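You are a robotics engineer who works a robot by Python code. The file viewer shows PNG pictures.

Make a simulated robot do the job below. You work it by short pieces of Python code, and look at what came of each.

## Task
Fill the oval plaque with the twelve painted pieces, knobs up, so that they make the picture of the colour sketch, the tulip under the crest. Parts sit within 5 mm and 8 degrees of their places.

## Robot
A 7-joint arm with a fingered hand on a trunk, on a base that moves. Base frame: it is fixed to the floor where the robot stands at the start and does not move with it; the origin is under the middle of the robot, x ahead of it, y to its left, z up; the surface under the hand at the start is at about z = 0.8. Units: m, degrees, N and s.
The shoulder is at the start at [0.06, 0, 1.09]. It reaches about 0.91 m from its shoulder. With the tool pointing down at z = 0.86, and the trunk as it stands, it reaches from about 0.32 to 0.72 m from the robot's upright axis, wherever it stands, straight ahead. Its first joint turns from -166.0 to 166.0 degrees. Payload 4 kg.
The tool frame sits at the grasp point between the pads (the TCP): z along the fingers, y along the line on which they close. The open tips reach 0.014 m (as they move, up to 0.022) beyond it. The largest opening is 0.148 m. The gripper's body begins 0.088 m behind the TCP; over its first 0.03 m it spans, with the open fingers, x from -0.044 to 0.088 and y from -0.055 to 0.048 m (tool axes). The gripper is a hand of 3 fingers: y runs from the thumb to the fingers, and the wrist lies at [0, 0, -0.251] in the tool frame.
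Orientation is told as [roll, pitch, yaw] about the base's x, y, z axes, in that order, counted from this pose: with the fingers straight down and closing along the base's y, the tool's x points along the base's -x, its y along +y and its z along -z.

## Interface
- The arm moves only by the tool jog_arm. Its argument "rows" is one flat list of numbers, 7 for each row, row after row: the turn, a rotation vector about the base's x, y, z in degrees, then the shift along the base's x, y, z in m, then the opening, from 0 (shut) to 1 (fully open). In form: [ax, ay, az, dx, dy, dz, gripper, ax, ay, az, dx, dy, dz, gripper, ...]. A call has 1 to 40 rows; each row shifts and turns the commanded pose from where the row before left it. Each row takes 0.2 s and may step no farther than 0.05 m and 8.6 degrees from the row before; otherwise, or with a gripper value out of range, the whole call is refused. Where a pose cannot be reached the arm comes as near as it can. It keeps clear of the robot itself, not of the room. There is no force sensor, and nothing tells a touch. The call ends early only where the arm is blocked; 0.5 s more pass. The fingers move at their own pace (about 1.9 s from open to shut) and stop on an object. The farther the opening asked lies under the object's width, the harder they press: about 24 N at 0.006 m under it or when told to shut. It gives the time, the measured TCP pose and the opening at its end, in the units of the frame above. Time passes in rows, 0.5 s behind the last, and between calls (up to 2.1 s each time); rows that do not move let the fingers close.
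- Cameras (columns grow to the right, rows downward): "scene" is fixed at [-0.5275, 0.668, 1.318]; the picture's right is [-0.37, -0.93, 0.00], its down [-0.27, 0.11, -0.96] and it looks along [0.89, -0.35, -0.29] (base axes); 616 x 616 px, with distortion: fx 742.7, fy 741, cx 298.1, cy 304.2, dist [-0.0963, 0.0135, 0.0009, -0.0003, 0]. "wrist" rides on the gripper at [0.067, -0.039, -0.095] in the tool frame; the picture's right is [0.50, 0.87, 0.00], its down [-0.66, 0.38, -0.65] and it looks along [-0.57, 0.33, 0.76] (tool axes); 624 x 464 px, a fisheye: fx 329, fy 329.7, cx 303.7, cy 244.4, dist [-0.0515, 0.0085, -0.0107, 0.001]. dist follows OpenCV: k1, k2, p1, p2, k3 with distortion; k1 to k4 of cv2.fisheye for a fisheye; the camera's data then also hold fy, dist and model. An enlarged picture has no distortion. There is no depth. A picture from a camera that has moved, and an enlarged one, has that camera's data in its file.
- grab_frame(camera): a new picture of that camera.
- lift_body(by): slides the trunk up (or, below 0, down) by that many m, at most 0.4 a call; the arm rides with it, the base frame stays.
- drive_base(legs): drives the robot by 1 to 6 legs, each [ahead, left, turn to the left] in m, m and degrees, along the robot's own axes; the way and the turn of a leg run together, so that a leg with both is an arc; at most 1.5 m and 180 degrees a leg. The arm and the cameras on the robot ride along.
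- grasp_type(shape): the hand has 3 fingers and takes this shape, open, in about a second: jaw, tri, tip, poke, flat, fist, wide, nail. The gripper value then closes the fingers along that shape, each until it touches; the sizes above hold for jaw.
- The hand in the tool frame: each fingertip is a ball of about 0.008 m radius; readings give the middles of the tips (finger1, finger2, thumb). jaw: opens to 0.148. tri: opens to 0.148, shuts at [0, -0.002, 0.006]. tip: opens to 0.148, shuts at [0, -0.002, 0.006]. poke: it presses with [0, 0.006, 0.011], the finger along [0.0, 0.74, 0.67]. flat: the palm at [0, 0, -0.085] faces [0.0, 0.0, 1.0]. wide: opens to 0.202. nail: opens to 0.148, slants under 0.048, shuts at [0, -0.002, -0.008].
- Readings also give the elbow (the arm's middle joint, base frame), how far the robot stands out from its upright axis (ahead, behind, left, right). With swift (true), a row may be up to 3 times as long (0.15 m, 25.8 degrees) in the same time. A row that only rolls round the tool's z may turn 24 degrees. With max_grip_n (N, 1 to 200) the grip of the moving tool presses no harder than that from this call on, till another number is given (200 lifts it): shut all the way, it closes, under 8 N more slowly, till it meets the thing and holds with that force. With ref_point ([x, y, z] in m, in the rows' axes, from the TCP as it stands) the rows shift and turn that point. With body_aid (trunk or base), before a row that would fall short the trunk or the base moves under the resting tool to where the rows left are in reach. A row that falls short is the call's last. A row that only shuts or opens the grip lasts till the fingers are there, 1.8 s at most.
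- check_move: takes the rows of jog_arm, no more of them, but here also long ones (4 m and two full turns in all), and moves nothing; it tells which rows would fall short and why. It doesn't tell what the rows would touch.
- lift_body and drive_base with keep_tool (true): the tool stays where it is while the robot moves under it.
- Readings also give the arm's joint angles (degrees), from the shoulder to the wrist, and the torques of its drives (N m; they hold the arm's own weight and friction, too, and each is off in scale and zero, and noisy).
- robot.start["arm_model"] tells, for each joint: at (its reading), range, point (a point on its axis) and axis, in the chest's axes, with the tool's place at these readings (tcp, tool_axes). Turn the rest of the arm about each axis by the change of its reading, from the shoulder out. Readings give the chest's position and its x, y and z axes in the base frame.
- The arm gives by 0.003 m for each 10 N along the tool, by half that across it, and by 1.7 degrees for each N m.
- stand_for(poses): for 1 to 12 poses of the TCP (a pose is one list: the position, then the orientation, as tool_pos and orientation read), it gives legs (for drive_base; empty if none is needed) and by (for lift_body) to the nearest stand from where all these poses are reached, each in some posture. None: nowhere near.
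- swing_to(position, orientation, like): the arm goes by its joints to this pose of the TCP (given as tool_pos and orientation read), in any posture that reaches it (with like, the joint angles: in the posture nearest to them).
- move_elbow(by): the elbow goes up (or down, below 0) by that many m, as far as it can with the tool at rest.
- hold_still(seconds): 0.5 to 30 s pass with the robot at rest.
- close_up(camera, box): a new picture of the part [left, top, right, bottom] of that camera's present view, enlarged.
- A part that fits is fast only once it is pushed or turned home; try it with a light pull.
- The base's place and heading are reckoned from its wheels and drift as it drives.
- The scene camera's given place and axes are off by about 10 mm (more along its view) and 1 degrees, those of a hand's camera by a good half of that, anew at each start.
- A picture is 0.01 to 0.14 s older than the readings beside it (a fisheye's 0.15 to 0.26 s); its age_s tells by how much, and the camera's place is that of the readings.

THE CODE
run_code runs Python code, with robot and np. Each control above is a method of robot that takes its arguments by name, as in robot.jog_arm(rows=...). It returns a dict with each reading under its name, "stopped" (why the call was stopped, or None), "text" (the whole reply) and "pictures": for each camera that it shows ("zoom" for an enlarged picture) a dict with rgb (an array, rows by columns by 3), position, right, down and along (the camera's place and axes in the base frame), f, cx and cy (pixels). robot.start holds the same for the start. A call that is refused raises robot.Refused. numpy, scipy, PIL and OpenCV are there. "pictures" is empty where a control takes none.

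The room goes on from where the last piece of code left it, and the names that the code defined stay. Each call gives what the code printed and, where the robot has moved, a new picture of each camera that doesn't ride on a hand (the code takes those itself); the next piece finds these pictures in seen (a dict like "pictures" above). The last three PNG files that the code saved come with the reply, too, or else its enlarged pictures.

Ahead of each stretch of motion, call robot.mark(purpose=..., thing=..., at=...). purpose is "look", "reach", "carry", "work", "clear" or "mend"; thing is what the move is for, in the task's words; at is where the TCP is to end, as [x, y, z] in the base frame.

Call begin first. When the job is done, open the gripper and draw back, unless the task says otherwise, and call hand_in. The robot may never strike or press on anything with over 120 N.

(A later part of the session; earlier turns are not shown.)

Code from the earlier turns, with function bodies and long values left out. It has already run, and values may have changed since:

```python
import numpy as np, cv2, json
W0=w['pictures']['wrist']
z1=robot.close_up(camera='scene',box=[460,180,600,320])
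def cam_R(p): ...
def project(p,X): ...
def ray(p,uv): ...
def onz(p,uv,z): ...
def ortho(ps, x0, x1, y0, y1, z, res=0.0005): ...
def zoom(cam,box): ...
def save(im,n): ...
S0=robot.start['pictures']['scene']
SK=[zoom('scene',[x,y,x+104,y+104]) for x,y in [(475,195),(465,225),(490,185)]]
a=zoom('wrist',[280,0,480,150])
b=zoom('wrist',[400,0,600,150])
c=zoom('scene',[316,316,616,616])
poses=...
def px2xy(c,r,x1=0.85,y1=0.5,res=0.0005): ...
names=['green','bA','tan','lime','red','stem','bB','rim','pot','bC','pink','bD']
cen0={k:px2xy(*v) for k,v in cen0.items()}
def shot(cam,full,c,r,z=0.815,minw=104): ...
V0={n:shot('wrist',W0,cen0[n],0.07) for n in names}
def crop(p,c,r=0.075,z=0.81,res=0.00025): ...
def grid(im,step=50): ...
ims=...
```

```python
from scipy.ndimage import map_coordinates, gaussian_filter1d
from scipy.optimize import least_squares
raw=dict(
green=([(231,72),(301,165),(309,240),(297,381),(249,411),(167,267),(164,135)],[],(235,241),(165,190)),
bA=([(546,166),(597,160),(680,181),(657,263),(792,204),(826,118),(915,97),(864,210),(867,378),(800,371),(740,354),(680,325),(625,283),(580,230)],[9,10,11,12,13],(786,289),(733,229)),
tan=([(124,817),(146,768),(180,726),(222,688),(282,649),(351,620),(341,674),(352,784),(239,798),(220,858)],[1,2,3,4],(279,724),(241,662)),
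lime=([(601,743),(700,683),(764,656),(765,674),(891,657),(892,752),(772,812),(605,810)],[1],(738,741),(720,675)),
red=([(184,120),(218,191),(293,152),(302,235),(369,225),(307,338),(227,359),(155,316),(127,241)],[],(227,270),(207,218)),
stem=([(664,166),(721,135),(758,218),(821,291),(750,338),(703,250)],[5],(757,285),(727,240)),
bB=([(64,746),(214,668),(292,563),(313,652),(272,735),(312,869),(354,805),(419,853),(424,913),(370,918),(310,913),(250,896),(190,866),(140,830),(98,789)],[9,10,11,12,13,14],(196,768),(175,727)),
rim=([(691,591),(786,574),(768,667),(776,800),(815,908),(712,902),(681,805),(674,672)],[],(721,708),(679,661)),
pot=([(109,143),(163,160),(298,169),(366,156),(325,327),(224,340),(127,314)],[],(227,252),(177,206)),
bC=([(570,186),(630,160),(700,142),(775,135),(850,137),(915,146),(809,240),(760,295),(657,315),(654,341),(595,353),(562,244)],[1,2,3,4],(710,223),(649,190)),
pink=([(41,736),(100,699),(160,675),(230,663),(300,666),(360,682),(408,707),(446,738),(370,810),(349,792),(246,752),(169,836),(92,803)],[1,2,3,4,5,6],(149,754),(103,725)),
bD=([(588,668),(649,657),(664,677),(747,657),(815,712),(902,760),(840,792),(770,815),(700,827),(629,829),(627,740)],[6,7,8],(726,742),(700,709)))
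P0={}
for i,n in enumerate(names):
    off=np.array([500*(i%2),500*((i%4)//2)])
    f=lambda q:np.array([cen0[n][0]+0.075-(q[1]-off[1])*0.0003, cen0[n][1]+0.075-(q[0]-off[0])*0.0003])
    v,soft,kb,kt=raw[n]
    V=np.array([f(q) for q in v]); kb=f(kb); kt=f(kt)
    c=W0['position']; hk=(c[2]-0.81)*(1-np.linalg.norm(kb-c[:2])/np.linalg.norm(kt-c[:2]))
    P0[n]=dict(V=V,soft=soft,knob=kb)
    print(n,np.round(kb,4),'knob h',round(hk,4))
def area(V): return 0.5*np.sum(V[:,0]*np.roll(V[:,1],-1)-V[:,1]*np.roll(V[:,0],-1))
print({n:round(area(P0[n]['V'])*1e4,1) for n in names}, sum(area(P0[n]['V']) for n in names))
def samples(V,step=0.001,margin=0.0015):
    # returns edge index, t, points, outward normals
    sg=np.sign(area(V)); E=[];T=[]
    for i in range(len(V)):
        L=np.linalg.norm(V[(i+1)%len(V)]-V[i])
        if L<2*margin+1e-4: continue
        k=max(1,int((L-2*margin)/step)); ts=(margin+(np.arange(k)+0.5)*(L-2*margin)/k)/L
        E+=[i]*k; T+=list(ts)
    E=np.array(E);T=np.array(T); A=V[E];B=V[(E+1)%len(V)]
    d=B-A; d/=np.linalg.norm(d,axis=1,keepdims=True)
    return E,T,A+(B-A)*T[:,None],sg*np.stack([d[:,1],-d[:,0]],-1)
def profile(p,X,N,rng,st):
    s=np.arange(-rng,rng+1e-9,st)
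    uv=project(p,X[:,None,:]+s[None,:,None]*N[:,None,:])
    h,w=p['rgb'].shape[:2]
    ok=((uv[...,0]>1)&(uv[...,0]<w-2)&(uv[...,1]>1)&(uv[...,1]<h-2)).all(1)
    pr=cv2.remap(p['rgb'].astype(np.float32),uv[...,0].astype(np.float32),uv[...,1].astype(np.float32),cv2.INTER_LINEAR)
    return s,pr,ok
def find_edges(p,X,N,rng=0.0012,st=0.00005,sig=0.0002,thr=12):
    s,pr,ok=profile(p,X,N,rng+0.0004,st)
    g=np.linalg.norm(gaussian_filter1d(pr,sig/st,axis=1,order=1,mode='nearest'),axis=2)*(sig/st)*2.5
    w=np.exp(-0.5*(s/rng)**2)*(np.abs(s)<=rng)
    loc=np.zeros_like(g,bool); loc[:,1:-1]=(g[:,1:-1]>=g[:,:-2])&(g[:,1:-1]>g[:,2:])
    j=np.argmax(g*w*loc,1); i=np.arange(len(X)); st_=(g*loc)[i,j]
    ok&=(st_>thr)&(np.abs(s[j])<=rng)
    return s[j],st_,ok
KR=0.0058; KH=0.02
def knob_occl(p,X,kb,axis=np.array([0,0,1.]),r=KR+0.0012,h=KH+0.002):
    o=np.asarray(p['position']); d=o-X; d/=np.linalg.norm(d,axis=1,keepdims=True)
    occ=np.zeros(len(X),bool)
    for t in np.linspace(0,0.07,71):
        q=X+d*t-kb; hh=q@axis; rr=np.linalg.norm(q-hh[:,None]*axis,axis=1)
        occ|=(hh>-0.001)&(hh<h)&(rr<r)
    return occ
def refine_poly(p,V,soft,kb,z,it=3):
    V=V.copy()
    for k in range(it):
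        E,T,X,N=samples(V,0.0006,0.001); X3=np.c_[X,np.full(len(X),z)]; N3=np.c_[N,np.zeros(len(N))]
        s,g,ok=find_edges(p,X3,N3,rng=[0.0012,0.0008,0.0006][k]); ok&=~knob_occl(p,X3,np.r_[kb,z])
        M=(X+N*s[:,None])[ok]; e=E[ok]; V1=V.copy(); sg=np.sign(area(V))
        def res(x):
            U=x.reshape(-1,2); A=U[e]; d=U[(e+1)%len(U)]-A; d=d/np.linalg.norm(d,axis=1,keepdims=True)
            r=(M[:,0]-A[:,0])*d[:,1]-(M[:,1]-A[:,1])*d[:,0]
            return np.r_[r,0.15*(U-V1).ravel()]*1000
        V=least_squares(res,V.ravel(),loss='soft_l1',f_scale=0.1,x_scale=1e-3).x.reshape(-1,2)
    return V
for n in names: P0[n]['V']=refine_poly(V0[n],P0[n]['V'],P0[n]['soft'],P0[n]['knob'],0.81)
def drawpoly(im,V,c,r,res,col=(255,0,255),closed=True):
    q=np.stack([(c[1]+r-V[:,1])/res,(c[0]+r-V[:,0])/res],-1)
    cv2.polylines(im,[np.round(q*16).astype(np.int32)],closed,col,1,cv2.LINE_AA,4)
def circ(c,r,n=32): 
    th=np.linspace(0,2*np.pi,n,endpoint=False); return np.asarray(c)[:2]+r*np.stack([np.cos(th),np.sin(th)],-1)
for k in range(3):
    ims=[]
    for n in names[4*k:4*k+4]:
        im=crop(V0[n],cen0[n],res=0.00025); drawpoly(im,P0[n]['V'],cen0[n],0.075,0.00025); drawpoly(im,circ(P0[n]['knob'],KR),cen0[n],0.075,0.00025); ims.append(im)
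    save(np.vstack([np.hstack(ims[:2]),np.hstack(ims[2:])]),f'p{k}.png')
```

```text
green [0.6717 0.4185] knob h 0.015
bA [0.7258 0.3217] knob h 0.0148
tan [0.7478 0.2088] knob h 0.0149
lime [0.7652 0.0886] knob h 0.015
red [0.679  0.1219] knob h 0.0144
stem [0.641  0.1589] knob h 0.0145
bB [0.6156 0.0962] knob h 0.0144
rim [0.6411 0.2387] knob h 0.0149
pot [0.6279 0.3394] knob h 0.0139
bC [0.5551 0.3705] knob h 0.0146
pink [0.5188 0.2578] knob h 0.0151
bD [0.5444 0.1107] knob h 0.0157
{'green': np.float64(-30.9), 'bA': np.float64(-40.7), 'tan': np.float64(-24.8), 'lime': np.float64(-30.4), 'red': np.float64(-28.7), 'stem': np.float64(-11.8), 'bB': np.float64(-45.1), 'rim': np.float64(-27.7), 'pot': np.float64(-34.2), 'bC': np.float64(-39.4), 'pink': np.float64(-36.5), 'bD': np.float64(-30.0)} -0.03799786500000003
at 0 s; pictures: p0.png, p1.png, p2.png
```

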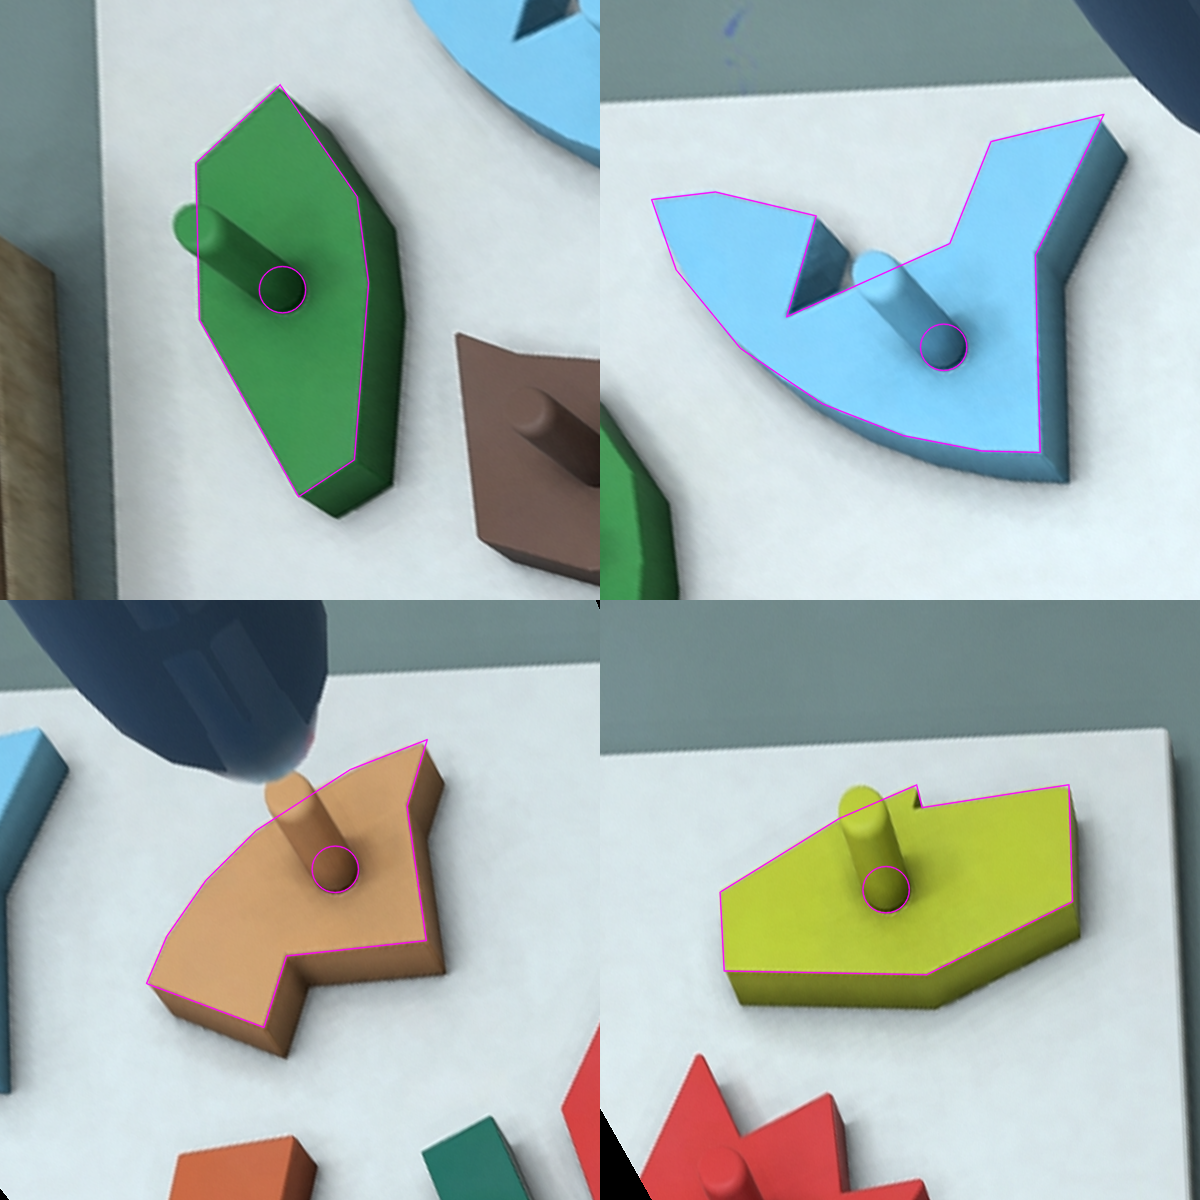

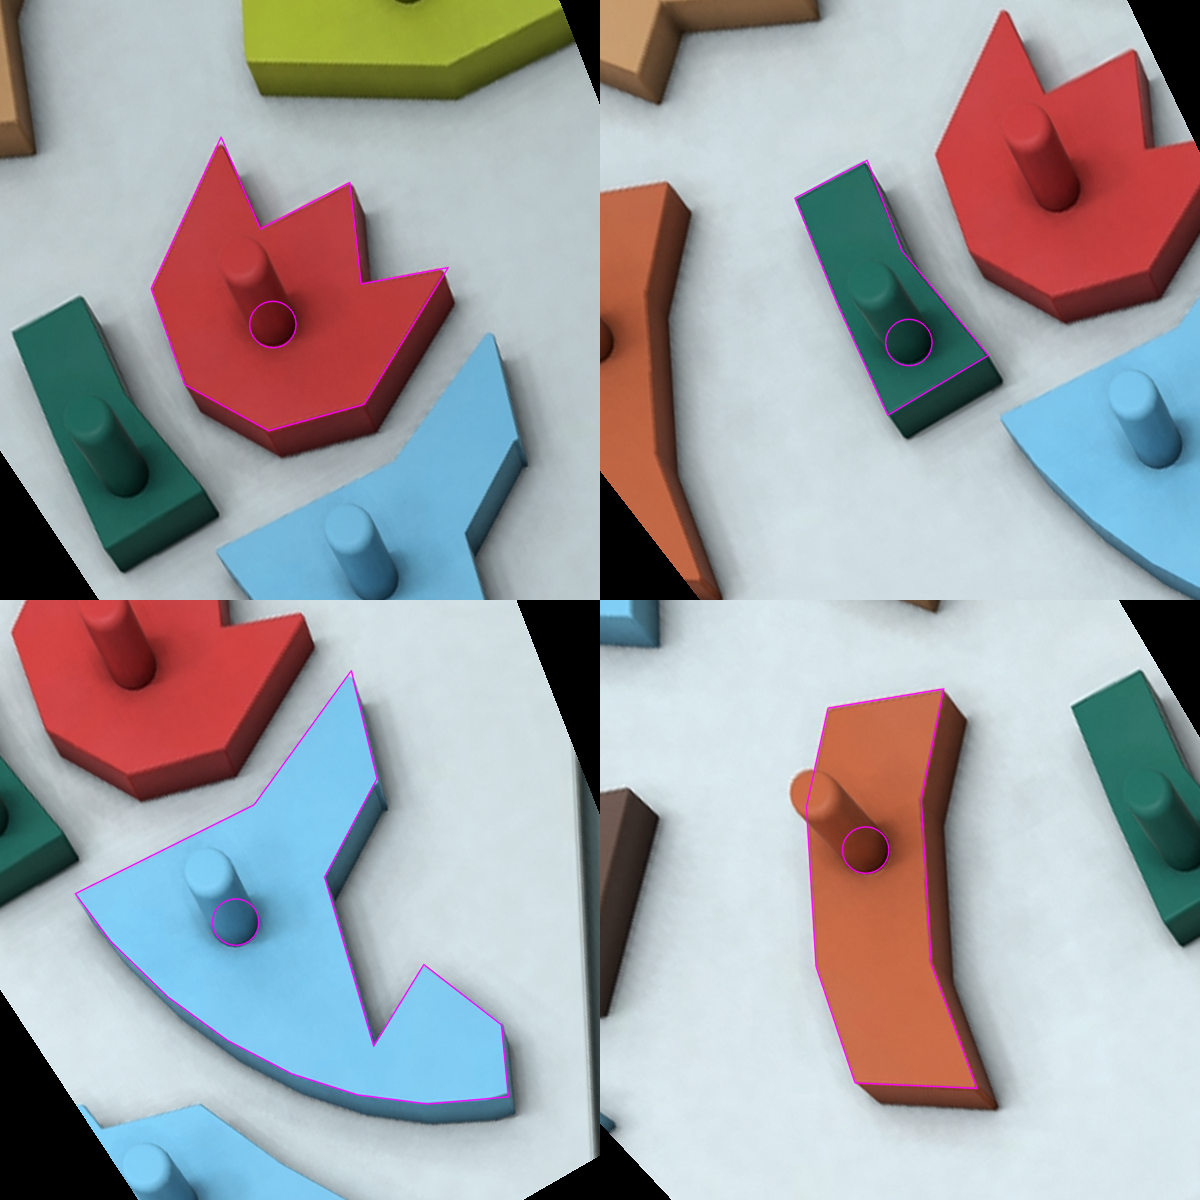

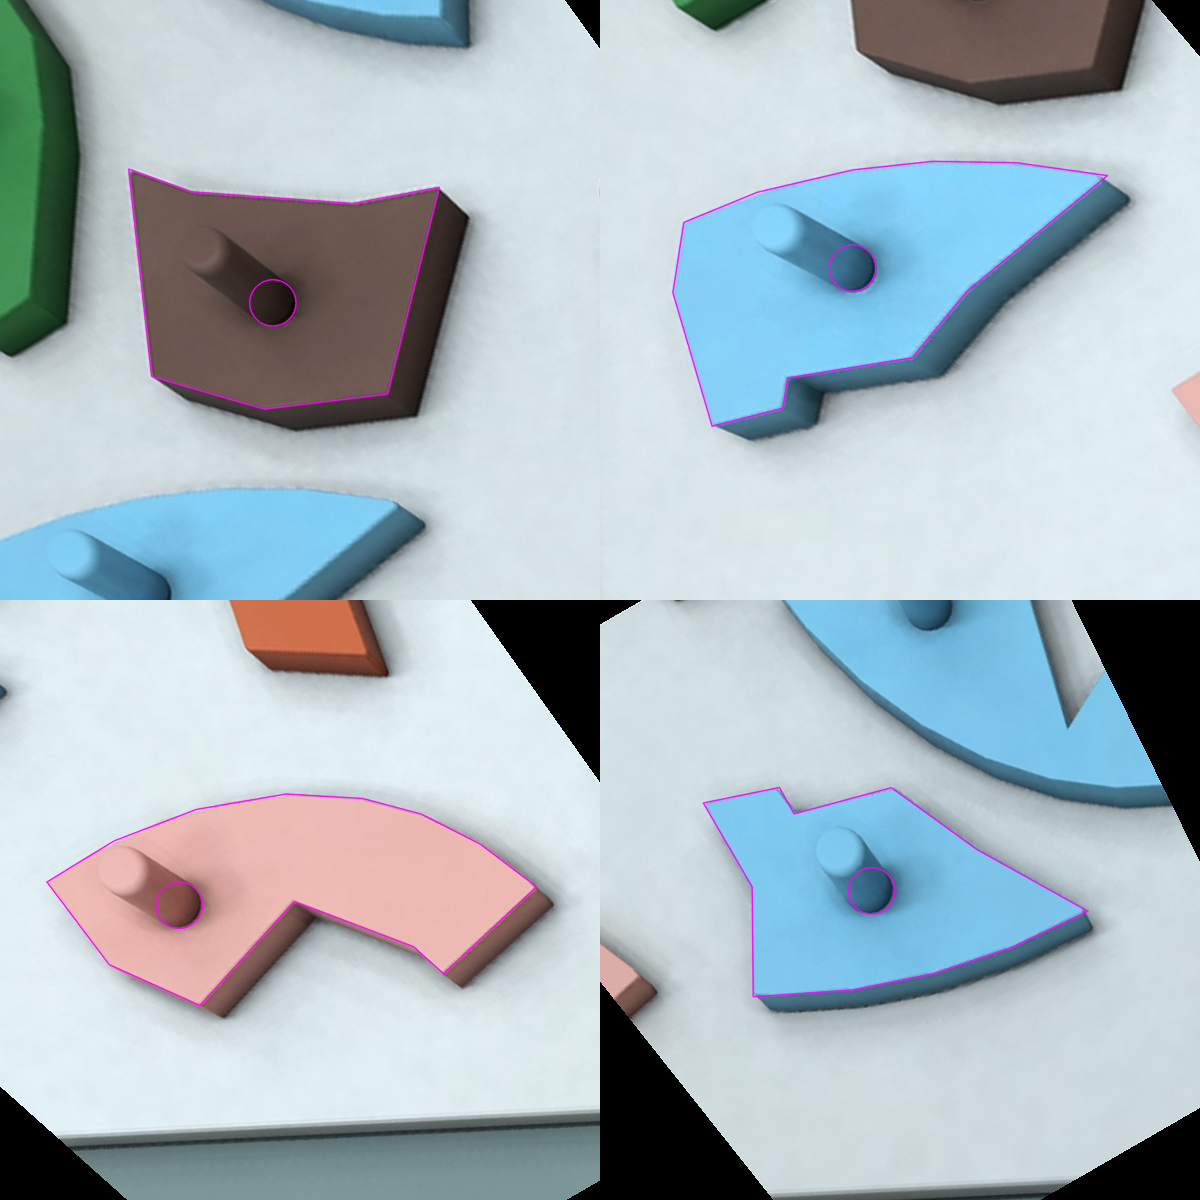

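```python
Z1=z1['pictures']['zoom']
def inter(p1,p2,p3,p4):
    h=lambda p:np.r_[p,1.]; x=np.cross(np.cross(h(p1),h(p2)),np.cross(h(p3),h(p4))); return x[:2]/x[2]
TL=inter((272,66),(537,112),(36,494),(226,125)); print(TL)
cr=ray(Z1,np.array([(36,494),(293,591),(537,112),TL],float)); o=Z1['position']
# parallelogram: d0+d2=d1+d3
A=np.stack([cr[0],-cr[1],cr[2],-cr[3]],1); t=np.linalg.svd(A)[2][-1]; t=t/t[1]*np.linalg.norm(onz(Z1,(293,591),0.803)-o)
C=o+cr*t[:,None]; print(C); e1=C[1]-C[0]; e2=C[3]-C[0]; print(np.linalg.norm(e1),np.linalg.norm(e2),np.degrees(np.arccos(e1@e2/np.linalg.norm(e1)/np.linalg.norm(e2))))
def rect(ps,C,res=0.0003):
    e1=C[1]-C[0]; e2=C[3]-C[0]; w=int(np.linalg.norm(e1)/res); h=int(np.linalg.norm(e2)/res)
    a,b=np.meshgrid(np.arange(w)/w,1-np.arange(h)/h)
    X=C[0]+a[...,None]*e1+b[...,None]*e2
    out=np.zeros((h,w,3),np.uint8); best=np.zeros((h,w))
    for p in ps:
        uv=project(p,X).astype(np.float32); hh,ww=p['rgb'].shape[:2]
        sc=np.minimum(np.minimum(uv[...,0],ww-1-uv[...,0]),np.minimum(uv[...,1],hh-1-uv[...,1]))
        im=cv2.remap(p['rgb'],uv[...,0],uv[...,1],cv2.INTER_CUBIC); m=sc>best; out[m]=im[m]; best[m]=sc[m]
    return out
SKR=rect([SK[0]],C); print(SKR.shape); save(SKR,'a.png')
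```

```text
[257.66101854  63.51096926]
[[ 1.00493224 -0.40646255  0.80124346]
 [ 0.78589017 -0.42204513  0.803     ]
 [ 0.81837102 -0.58276998  1.04842678]
 [ 1.03741308 -0.56718739  1.04667024]]
0.2196026601919423 0.2951639976121072 93.6965934642069
(983, 732, 3)
at 0 s; pictures: a.png
```

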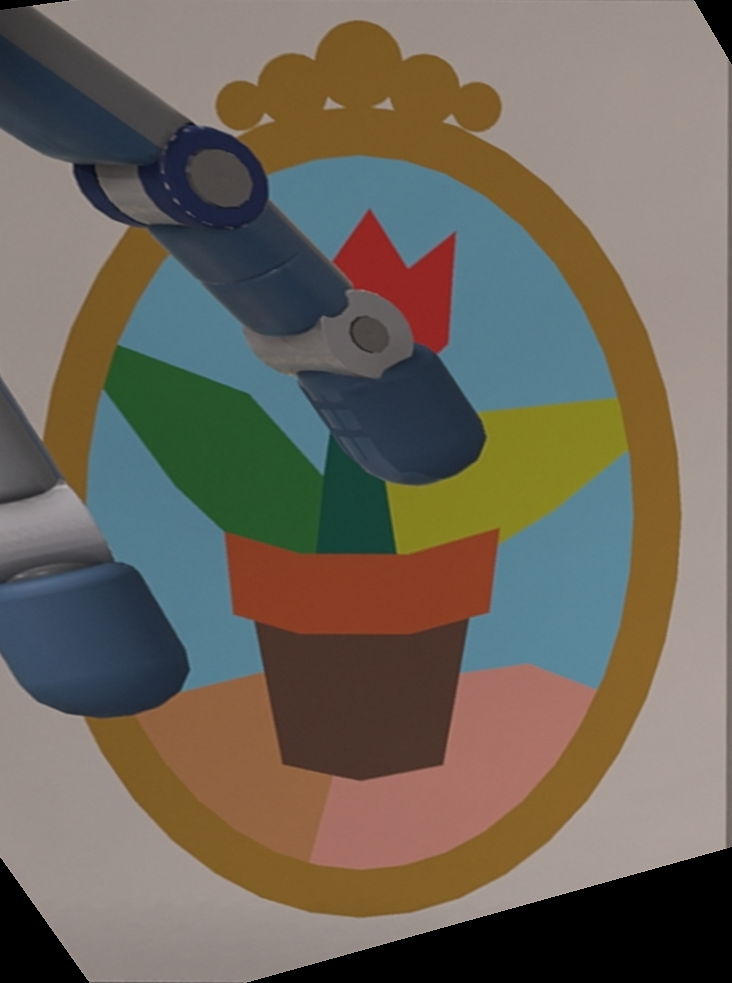

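```python
corr=dict(
green={0:(316,553),1:(225,531),2:(174,484),3:(103,386),4:(117,345),5:(249,394),6:(324,476)},
tan={0:(310,862),9:(332,775),8:(283,765),7:(265,673),5:(137,716)},
pink={0:(597,689),12:(529,663),11:(460,673),10:(443,765),9:(360,780),8:(332,775),7:(310,862)},
pot={0:(255,621),1:(300,633),2:(410,633),3:(469,619),4:(443,765),5:(360,780),6:(283,765)},
rim={0:(233,614),1:(225,531),2:(300,553),3:(410,553),4:(500,528),5:(489,612),6:(410,633),7:(300,633)},
lime={0:(628,451),2:(498,543),3:(500,528),4:(397,553),5:(386,470),6:(480,412),7:(617,399)},
stem={3:(397,553),4:(316,553),2:(386,470)},
red={2:(370,208),3:(408,269),4:(456,231),5:(448,343)},
bB={0:(617,399),1:(480,412),2:(386,470),4:(448,343),5:(456,231),6:(408,269),7:(370,208)},
bA={1:(370,208),6:(324,476),7:(249,394),8:(117,345)},
bC={5:(103,386),6:(174,484),7:(225,531),8:(233,614),9:(255,621),10:(265,673),0:(137,716)},
bD={0:(460,673),1:(469,619),2:(489,612),3:(498,543),5:(628,451),9:(597,689),10:(529,663)})
def R2(a): c,s=np.cos(a),np.sin(a); return np.array([[c,-s],[s,c]])
def tf(V,q): return np.asarray(V)@R2(q[2]).T+np.asarray(q[:2])
def rigid(A,B):
    a=A.mean(0);b=B.mean(0);H=(A-a).T@(B-b); th=np.arctan2(H[0,1]-H[1,0],H[0,0]+H[1,1]); return np.r_[b-R2(th)@a,th]
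SH={n:P0[n]['V']-P0[n]['knob'] for n in names}
sk=lambda q:np.array([(512.5-q[1]),(359.5-q[0])])*0.000365
LAY={n:rigid(SH[n][list(corr[n])],np.array([sk(q) for q in corr[n].values()])) for n in names}
def sdist(Pp,V):
    A=V;B=np.roll(V,-1,0);d=B-A
    t=np.clip(((Pp[:,None]-A)*d).sum(-1)/(d*d).sum(-1),0,1); q=A+t[...,None]*d
    D=np.linalg.norm(Pp[:,None]-q,axis=-1); j=D.argmin(1); dm=D.min(1)
    c=((A[:,1]>Pp[:,None,1])!=(B[:,1]>Pp[:,None,1]))&(Pp[:,None,0]<d[:,0]*(Pp[:,None,1]-A[:,1])/(d[:,1]+1e-15)+A[:,0])
    return np.where(c.sum(1)%2==1,-dm,dm),j
def ell_d(Pp,a,b): # positive inside
    f=np.sqrt((Pp[:,0]/a)**2+(Pp[:,1]/b)**2); g=np.sqrt((Pp[:,0]/a**2)**2+(Pp[:,1]/b**2)**2)/f; return (1-f)/g
def solve_layout(SH,LAY,a=0.13,b=0.1,g=0.002,verbose=True):
    S={n:samples(SH[n],0.003,0.003) for n in names}
    for it in range(4):
        Wd={n:tf(SH[n],LAY[n]) for n in names}; pairs=[]; rims=[]
        for n in names:
            X=tf(S[n][2],LAY[n]); N=S[n][3]@R2(LAY[n][2]).T
            D=np.array([sdist(X+N*0.002,Wd[m])[0] if m!=n else np.full(len(X),9) for m in names]+[ell_d(X+N*0.002,a,b)])
            k=D.argmin(0)
            for j,m in enumerate(names):
                idx=np.where((k==j)&(D.min(0)<0.003))[0]
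                if len(idx): pairs.append((n,m,idx,sdist(X[idx],Wd[m])[1]))
            idx=np.where(k==12)[0]
            if len(idx): rims.append((n,idx))
        L0=np.array([LAY[n] for n in names])
        def res(x,split=False):
            L=dict(zip(names,x[:36].reshape(12,3))); a,b,g=x[36:]; r=[]
            for n,m,idx,e in pairs:
                X=tf(S[n][2][idx],L[n]); U=tf(SH[m],L[m]); A=U[e]; d=U[(e+1)%len(U)]-A; d/=np.linalg.norm(d,axis=1,keepdims=True)
                r.append(np.sign(area(U))*((X-A)[:,0]*d[:,1]-(X-A)[:,1]*d[:,0])-g)
            for n,idx in rims: r.append(ell_d(tf(S[n][2][idx],L[n]),a,b))
            if split: return r
            return np.concatenate(r)*1000
        x=least_squares(res,np.r_[L0.ravel(),a,b,g],loss='soft_l1',f_scale=0.3,x_scale=np.r_[[1e-3,1e-3,2e-2]*12,1e-3,1e-3,1e-3]).x
        LAY=dict(zip(names,x[:36].reshape(12,3))); a,b,g=x[36:]
    r=res(x)
    if verbose: print('a,b,g',a,b,g,'rms',r.std(),np.abs(r).max())
    return LAY,a,b,g
LAY,ea,eb,gap=solve_layout(SH,LAY)
COL=dict(green=(50,140,60),bA=(120,190,240),tan=(220,160,110),lime=(180,200,50),red=(210,50,60),stem=(30,100,90),bB=(110,180,230),rim=(210,100,60),pot=(120,90,85),bC=(130,200,250),pink=(235,170,165),bD=(120,190,240))
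def drawlay(LAY,res=0.0003):
    im=np.full((1000,1000,3),255,np.uint8)
    for n in names:
        V=tf(SH[n],LAY[n]); q=np.stack([(0.15-V[:,1])/res,(0.15-V[:,0])/res],-1)
        cv2.fillPoly(im,[np.round(q*16).astype(np.int32)],COL[n],cv2.LINE_AA,4)
        drawpoly(im,circ(LAY[n][:2],KR),(0,0),0.15,res,(0,0,0))
        cv2.putText(im,n,(int((0.15-LAY[n][1])/res)+22,int((0.15-LAY[n][0])/res)),cv2.FONT_HERSHEY_SIMPLEX,0.6,(0,0,0),1)
    drawpoly(im,circ((0,0),1,100)*[ea,eb],(0,0),0.15,res,(0,0,0))
    return im
save(drawlay(LAY),'a.png')
for n in names: print(n,np.round(LAY[n][:2],4),round(np.degrees(LAY[n][2]),1))
```

```text
a,b,g 0.1295370825110445 0.09955037575647985 0.0014247502976062374 rms 0.15554888274411852 1.8424902048804033
green [0.0245 0.0515] -139.6
bA [0.075  0.0534] -111.8
tan [-0.0833  0.0523] 95.9
lime [ 0.0177 -0.0568] -172.7
red [ 0.0703 -0.0027] 27.1
stem [-0.0002  0.0023] -30.8
bB [ 0.0649 -0.0583] 159.7
rim [-0.0292  0.0104] 86.5
pot [-0.071  -0.0001] 4.2
bC [-0.0205  0.0742] 87.2
pink [-0.0769 -0.0553] -148.0
bD [-0.026  -0.0738] 68.4
at 0 s; pictures: a.png
```

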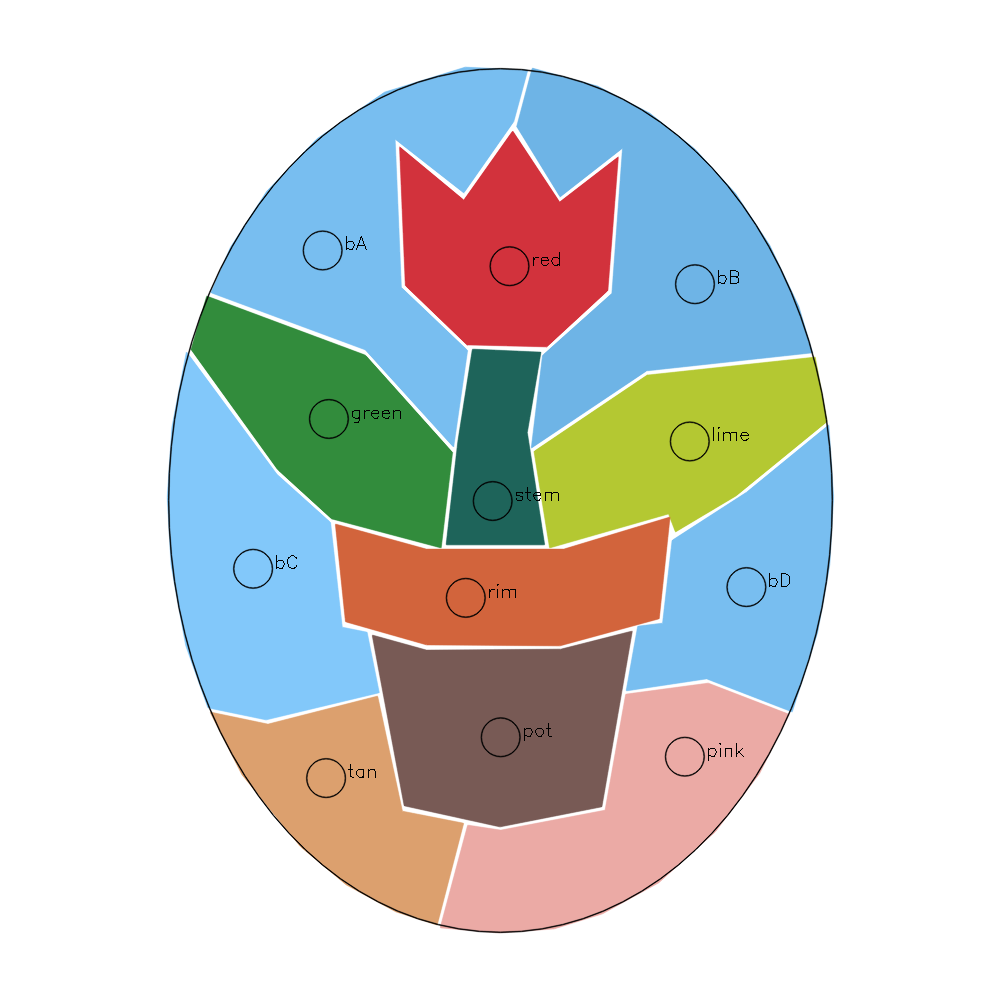

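```python
PLQ=np.array([0.645,-0.245,np.radians(3.7)])
cur=np.array(robot.start['tool_pos']); B=np.array([0.115,0.025])
for n in names:
    out=[]
    for tgt in (P0[n]['knob'],tf(LAY[n][:2],PLQ)):
        for z,yaw in ((0.825,-60),(0.88,-150)):
            t=robot.check_move(rows=[0,0,yaw,tgt[0]-B[0]-cur[0],tgt[1]-B[1]-cur[1],z-cur[2],0.2])['text']
            out.append('ok' if t.startswith('every') else t[:150])
        out.append(round(float(np.linalg.norm(tgt-B-[0.06,0])),3))
    print(n,out)
```

```text
green ['ok', 'ok', 0.634, 'ok', 'ok', 0.537]
bA ['ok', 'ok', 0.626, 'ok', 'ok', 0.581]
tan ['ok', 'ok', 0.602, 'ok', 'ok', 0.444]
lime ['ok', 'ok', 0.594, 'ok', 'ok', 0.589]
red ['ok', 'ok', 0.513, 'ok', 'ok', 0.603]
stem ['ok', 'ok', 0.485, 'ok', 'ok', 0.541]
bB ['ok', 'ok', 0.446, 'ok', 'ok', 0.628]
rim ['ok', 'ok', 0.513, 'ok', 'ok', 0.512]
pot ['ok', 'ok', 0.551, 'ok', 'ok', 0.484]
bC ['ok', 'ok', 0.514, 'ok', 'ok', 0.487]
pink ['ok', 'ok', 0.415, 'ok', 'ok', 0.516]
bD ['ok', 'ok', 0.379, 'ok', 'ok', 0.566]
at 0 s; pictures: scene
```

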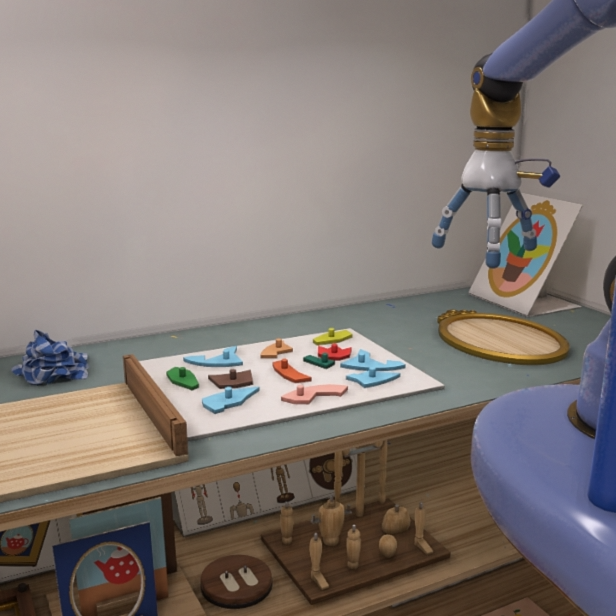

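```python
R_start=robot.start
FT0=[zoom('wrist',b) for b in ([60,110,170,220],[255,315,365,425],[460,110,570,220])]
FS0=[zoom('scene',b) for b in ([415,180,519,284],[470,180,574,284],[440,110,560,230])]
robot.mark(purpose='reach',thing='the painted pieces and the oval plaque',at=[0.511,0.014,1.067])
r=robot.drive_base(legs=[[0.115,0.025,0]])
print(r['text'])
R1=robot.hold_still(seconds=0.5) if False else r
W1=robot.grab_frame(camera='wrist')['pictures']['wrist']
save(W1['rgb'],'w.png')
save(np.hstack([p['rgb'] for p in FT0]),'a.png'); save(np.hstack([p['rgb'] for p in FS0]),'b.png')
print(W1['position'],W1['right'],W1['down'],W1['along'])
```

```text
t: 1.7
tool_pos: [0.5147, 0.0126, 1.0673]
orientation: [0.0, 0.1, 0.1]
grip_width: 0.1481
shape: jaw
fingertips: [[0.0708, 0.0416, 0.0067], [-0.0712, 0.0405, 0.0058], [0.0004, -0.0817, 0.0058]]
joint angles: [-11.6, -1.3, -13.5, 117.3, -0.3, 64.0, -91.7]
joint torques: [0.09, -4.82, 0.58, -9.02, -0.08, 0.1, 0.0]
elbow: [0.2073, 0.0203, 1.4283]
trunk travel left (down, up): [-0.525, 0.065]
robot x, y, heading: [0.1243, 0.0234, -0.0]
stands out: [0.479, 0.322, 0.326, 0.289]
chest position: [0.1195, 0.0239, 1.0904]
chest axes: [[1.0, -0.0008, -0.0004], [0.0008, 1.0, -0.0001], [0.0004, 0.0001, 1.0]]
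[ 0.4481 -0.025   1.1612] [-5.007e-01  8.656e-01  3.000e-04] [0.6545 0.3783 0.6546] [ 0.5666  0.3279 -0.756 ]
at 2 s; pictures: scene, w.png, a.png, b.png
```

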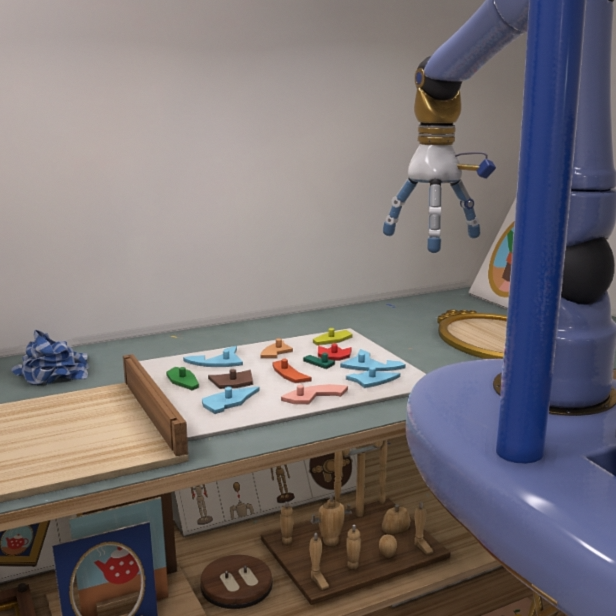

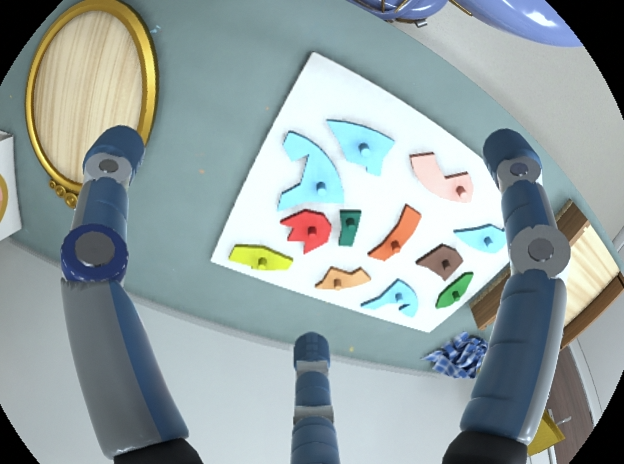

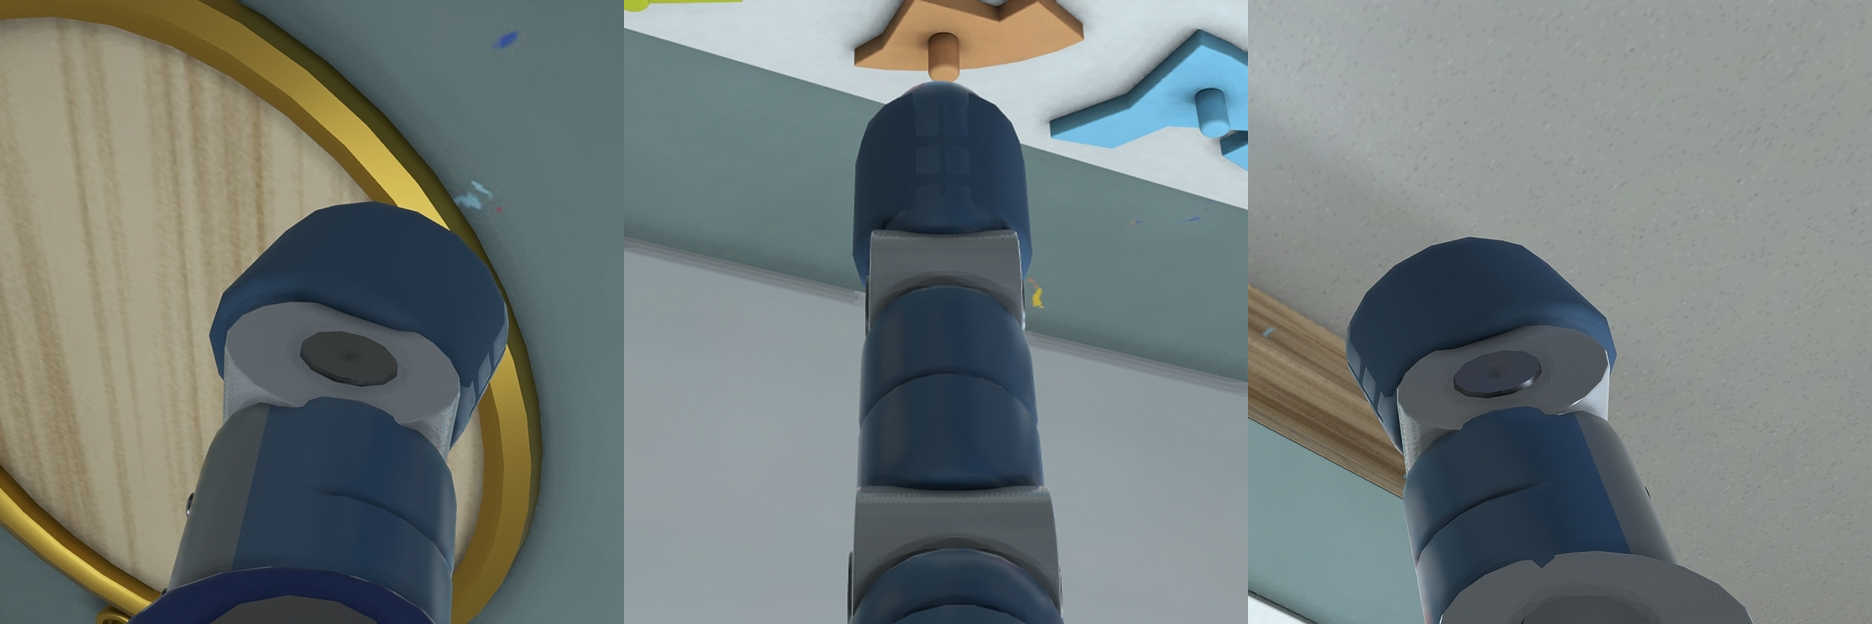

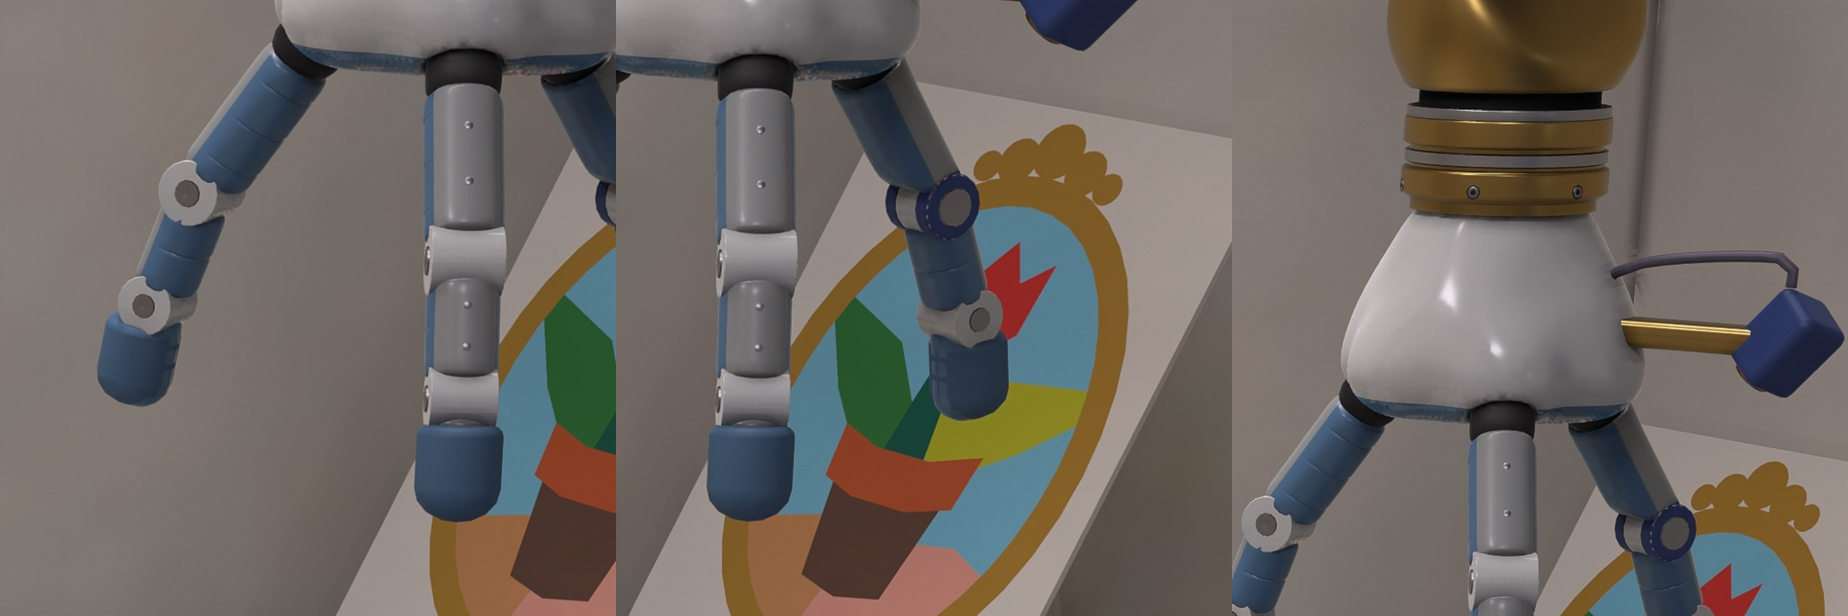

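```python
V1={n:shot('wrist',W1,cen0[n],0.07) for n in names}
PL1=[zoom('wrist',b) for b in ([15,0,175,160],[15,60,175,220],[40,0,165,125],[15,20,130,135],[20,110,130,220])]
save(np.hstack([p['rgb'] for p in PL1[:2]]),'a.png')
save(ortho(PL1[:2],0.47,0.85,-0.40,-0.09,0.805,0.0003),'b.png')
save(ortho(list(V1.values()),0.45,0.85,0.0,0.5,0.81,0.0005),'c.png')
```

```text
at 2 s; pictures: a.png, b.png, c.png
```

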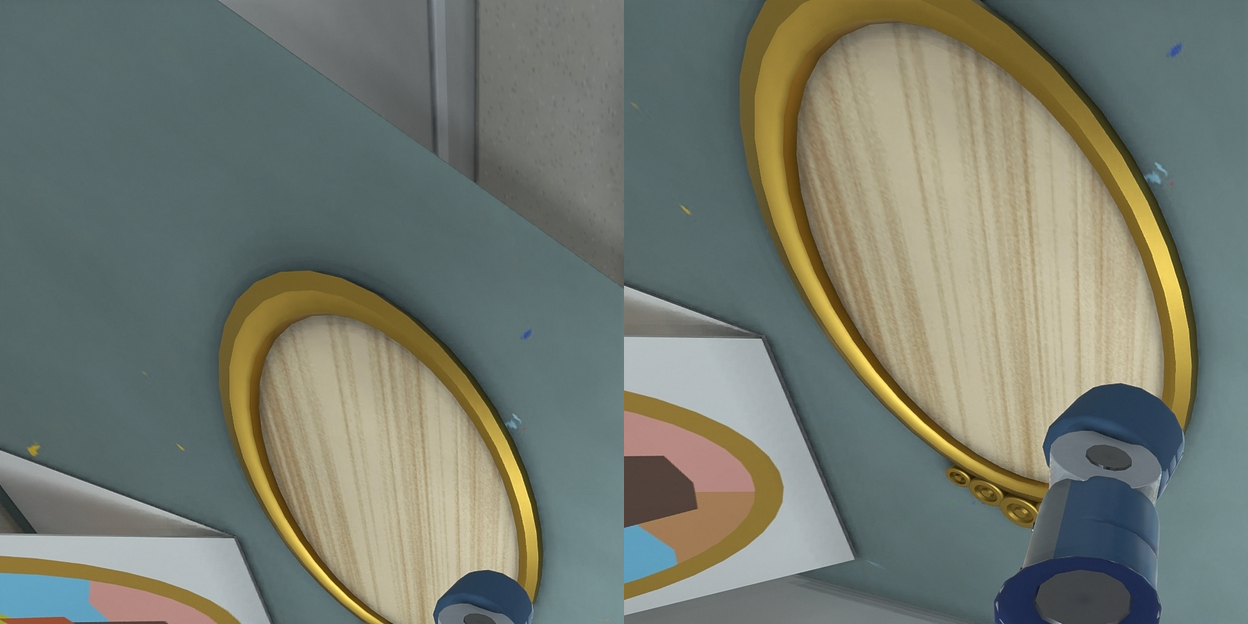

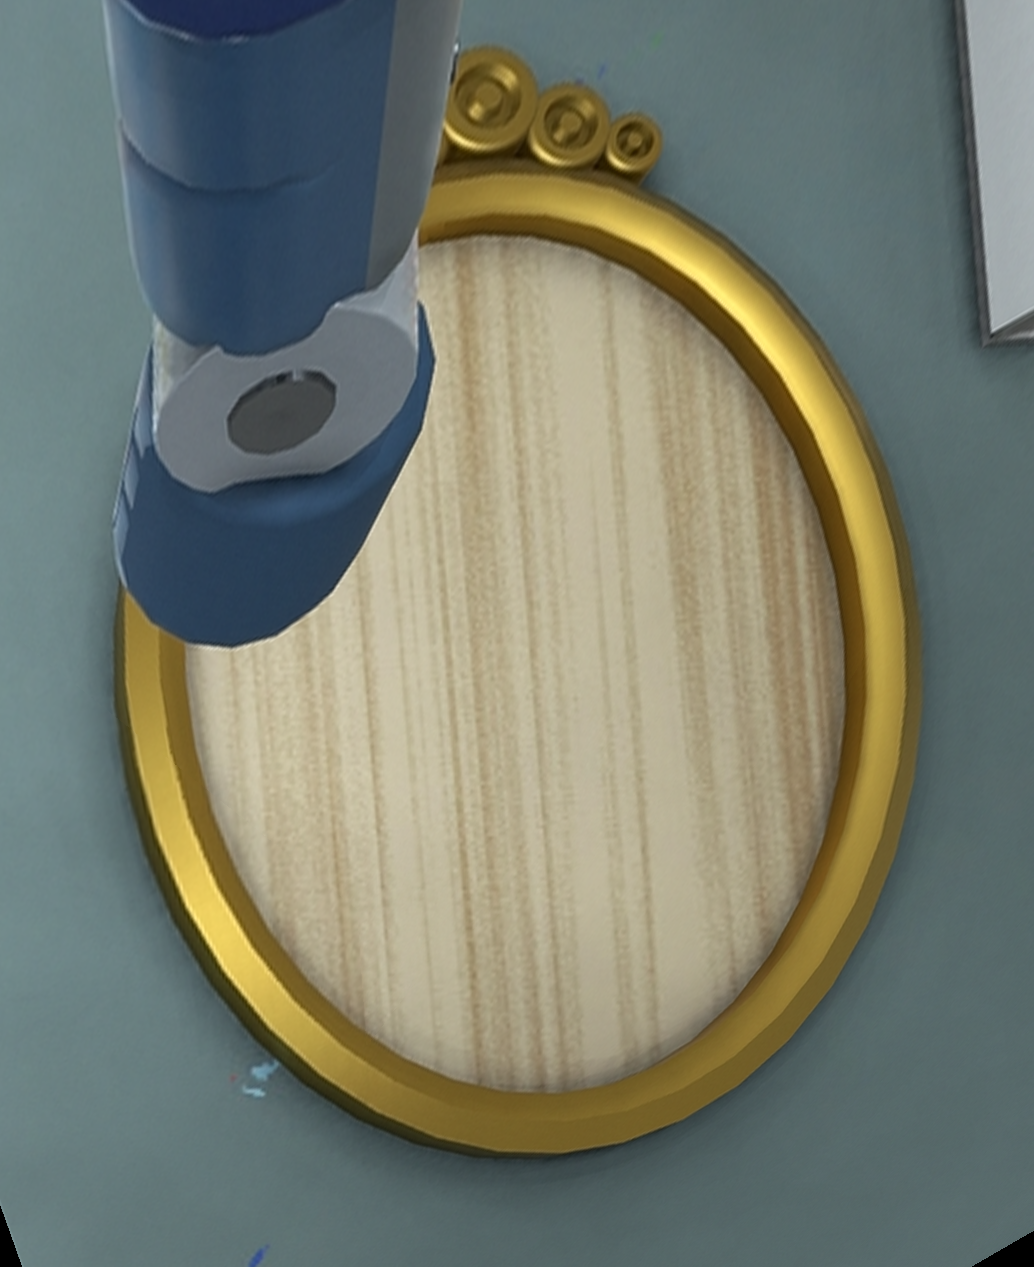

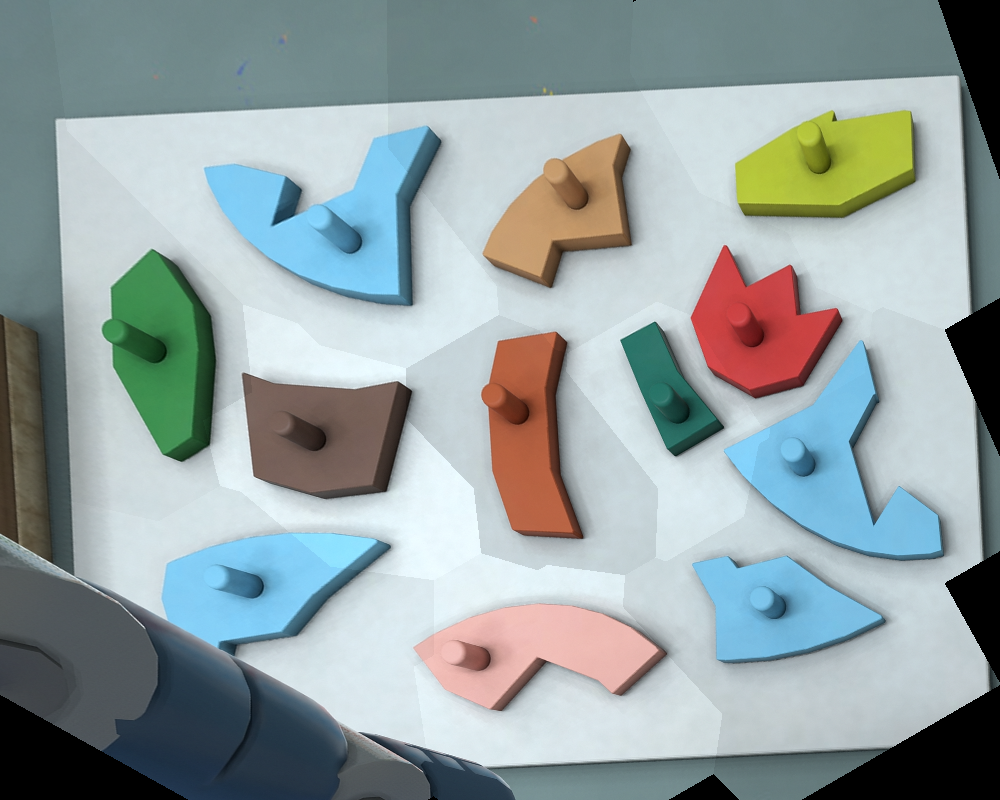

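```python
CMD=np.array([0.5147,0.0126,1.0673,0.0]); GR=1.0   # commanded x,y,z,yaw(deg) as I count it
LOG=[]
def send(P,G,**kw):
    # P: list of absolute x,y,z,yaw ; G: openings
    global CMD,GR
    rows=[];c=CMD.copy()
    for p,g in zip(P,G):
        d=np.asarray(p,float)-c; rows+=[0,0,float(d[3]),float(d[0]),float(d[1]),float(d[2]),float(g)]; c=np.asarray(p,float).copy()
    r=robot.jog_arm(rows=rows,**kw); CMD=c; GR=G[-1]
    LOG.append((CMD.copy(),GR,{k:v for k,v in r.items() if k not in('pictures','text')}))
    print('t',r['t'],'stopped',r['stopped'],'cmd',np.round(CMD,4),'err mm',np.round((np.array(r['tool_pos'])-CMD[:3])*1000,1),'ori',r['orientation'],'w',r['grip_width'],'q',r['joint angles'])
    return r
def line(to,g=None,vmax=0.04,wmax=7.5,nmin=2):
    to=np.asarray(to,float); d=to-CMD; g=GR if g is None else g
    for n in range(nmin,41):
        s=np.arange(n+1)/n; s=s-np.sin(2*np.pi*s)/(2*np.pi)*0.6
        m=np.diff(s).max()
        if m*np.linalg.norm(d[:3])<=vmax and m*abs(d[3])<=wmax: break
    return [CMD+d*k for k in s[1:]],[GR+(g-GR)*min(1,1.3*k) for k in s[1:]]
VIEWS=[]
def in_view(full,c,z=0.812,m=15):
    uv=project(full,np.r_[c[:2],z]); return m<uv[0]<624-m and m<uv[1]<464-m and np.hypot(uv[0]-304,uv[1]-244)<320
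KN={n:P0[n]['knob']+[0.003,0.0025] for n in names}
def take_view(r,which=None,plaque=False):
    full=robot.grab_frame(camera='wrist')['pictures']['wrist']
    v=dict(full=full,read={k:v for k,v in r.items() if k not in('pictures','text')},cmd=CMD.copy(),z={})
    for n in (which if which is not None else names):
        c=cen0[n]+[0.003,0.0025]
        if in_view(full,c): v['z'][n]=shot('wrist',full,c,0.07)
    VIEWS.append(v); return v
VIEWS.append(dict(full=W0,read=R_start,cmd=None,z=V0)); VIEWS.append(dict(full=W1,read=R1,cmd=CMD.copy(),z=V1))
robot.mark(purpose='reach',thing='brown pot piece',at=[0.631,0.342,0.83])
r=send(*line([0.56,0.14,1.005,-38],0.5)); v=take_view(r)
r=send(*line([0.605,0.27,0.945,-74],0.22)); v2=take_view(r)
print(r['fingertips'])
save(np.hstack([v['full']['rgb'],v2['full']['rgb']]),'w.png')
```

```text
t 3.7 stopped None cmd [  0.56    0.14    1.005 -38.   ] err mm [ 0.  -1.6 -0.6] ori [-0.1, 0.1, -38.3] w 0.071 q [-22.7, 13.2, -6.8, 111.5, 1.9, 55.6, -36.8]
t 5.8 stopped None cmd [  0.605   0.27    0.945 -74.   ] err mm [-0.6  1.4  0.3] ori [-0.2, -0.1, -74.2] w 0.0318 q [-36.7, 32.2, -8.9, 94.0, 5.7, 54.5, 9.8]
[[0.0181, 0.0111, 0.0047], [-0.0182, 0.0103, 0.0046], [-0.0002, -0.0228, 0.0048]]
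at 6 s; pictures: scene, w.png
```

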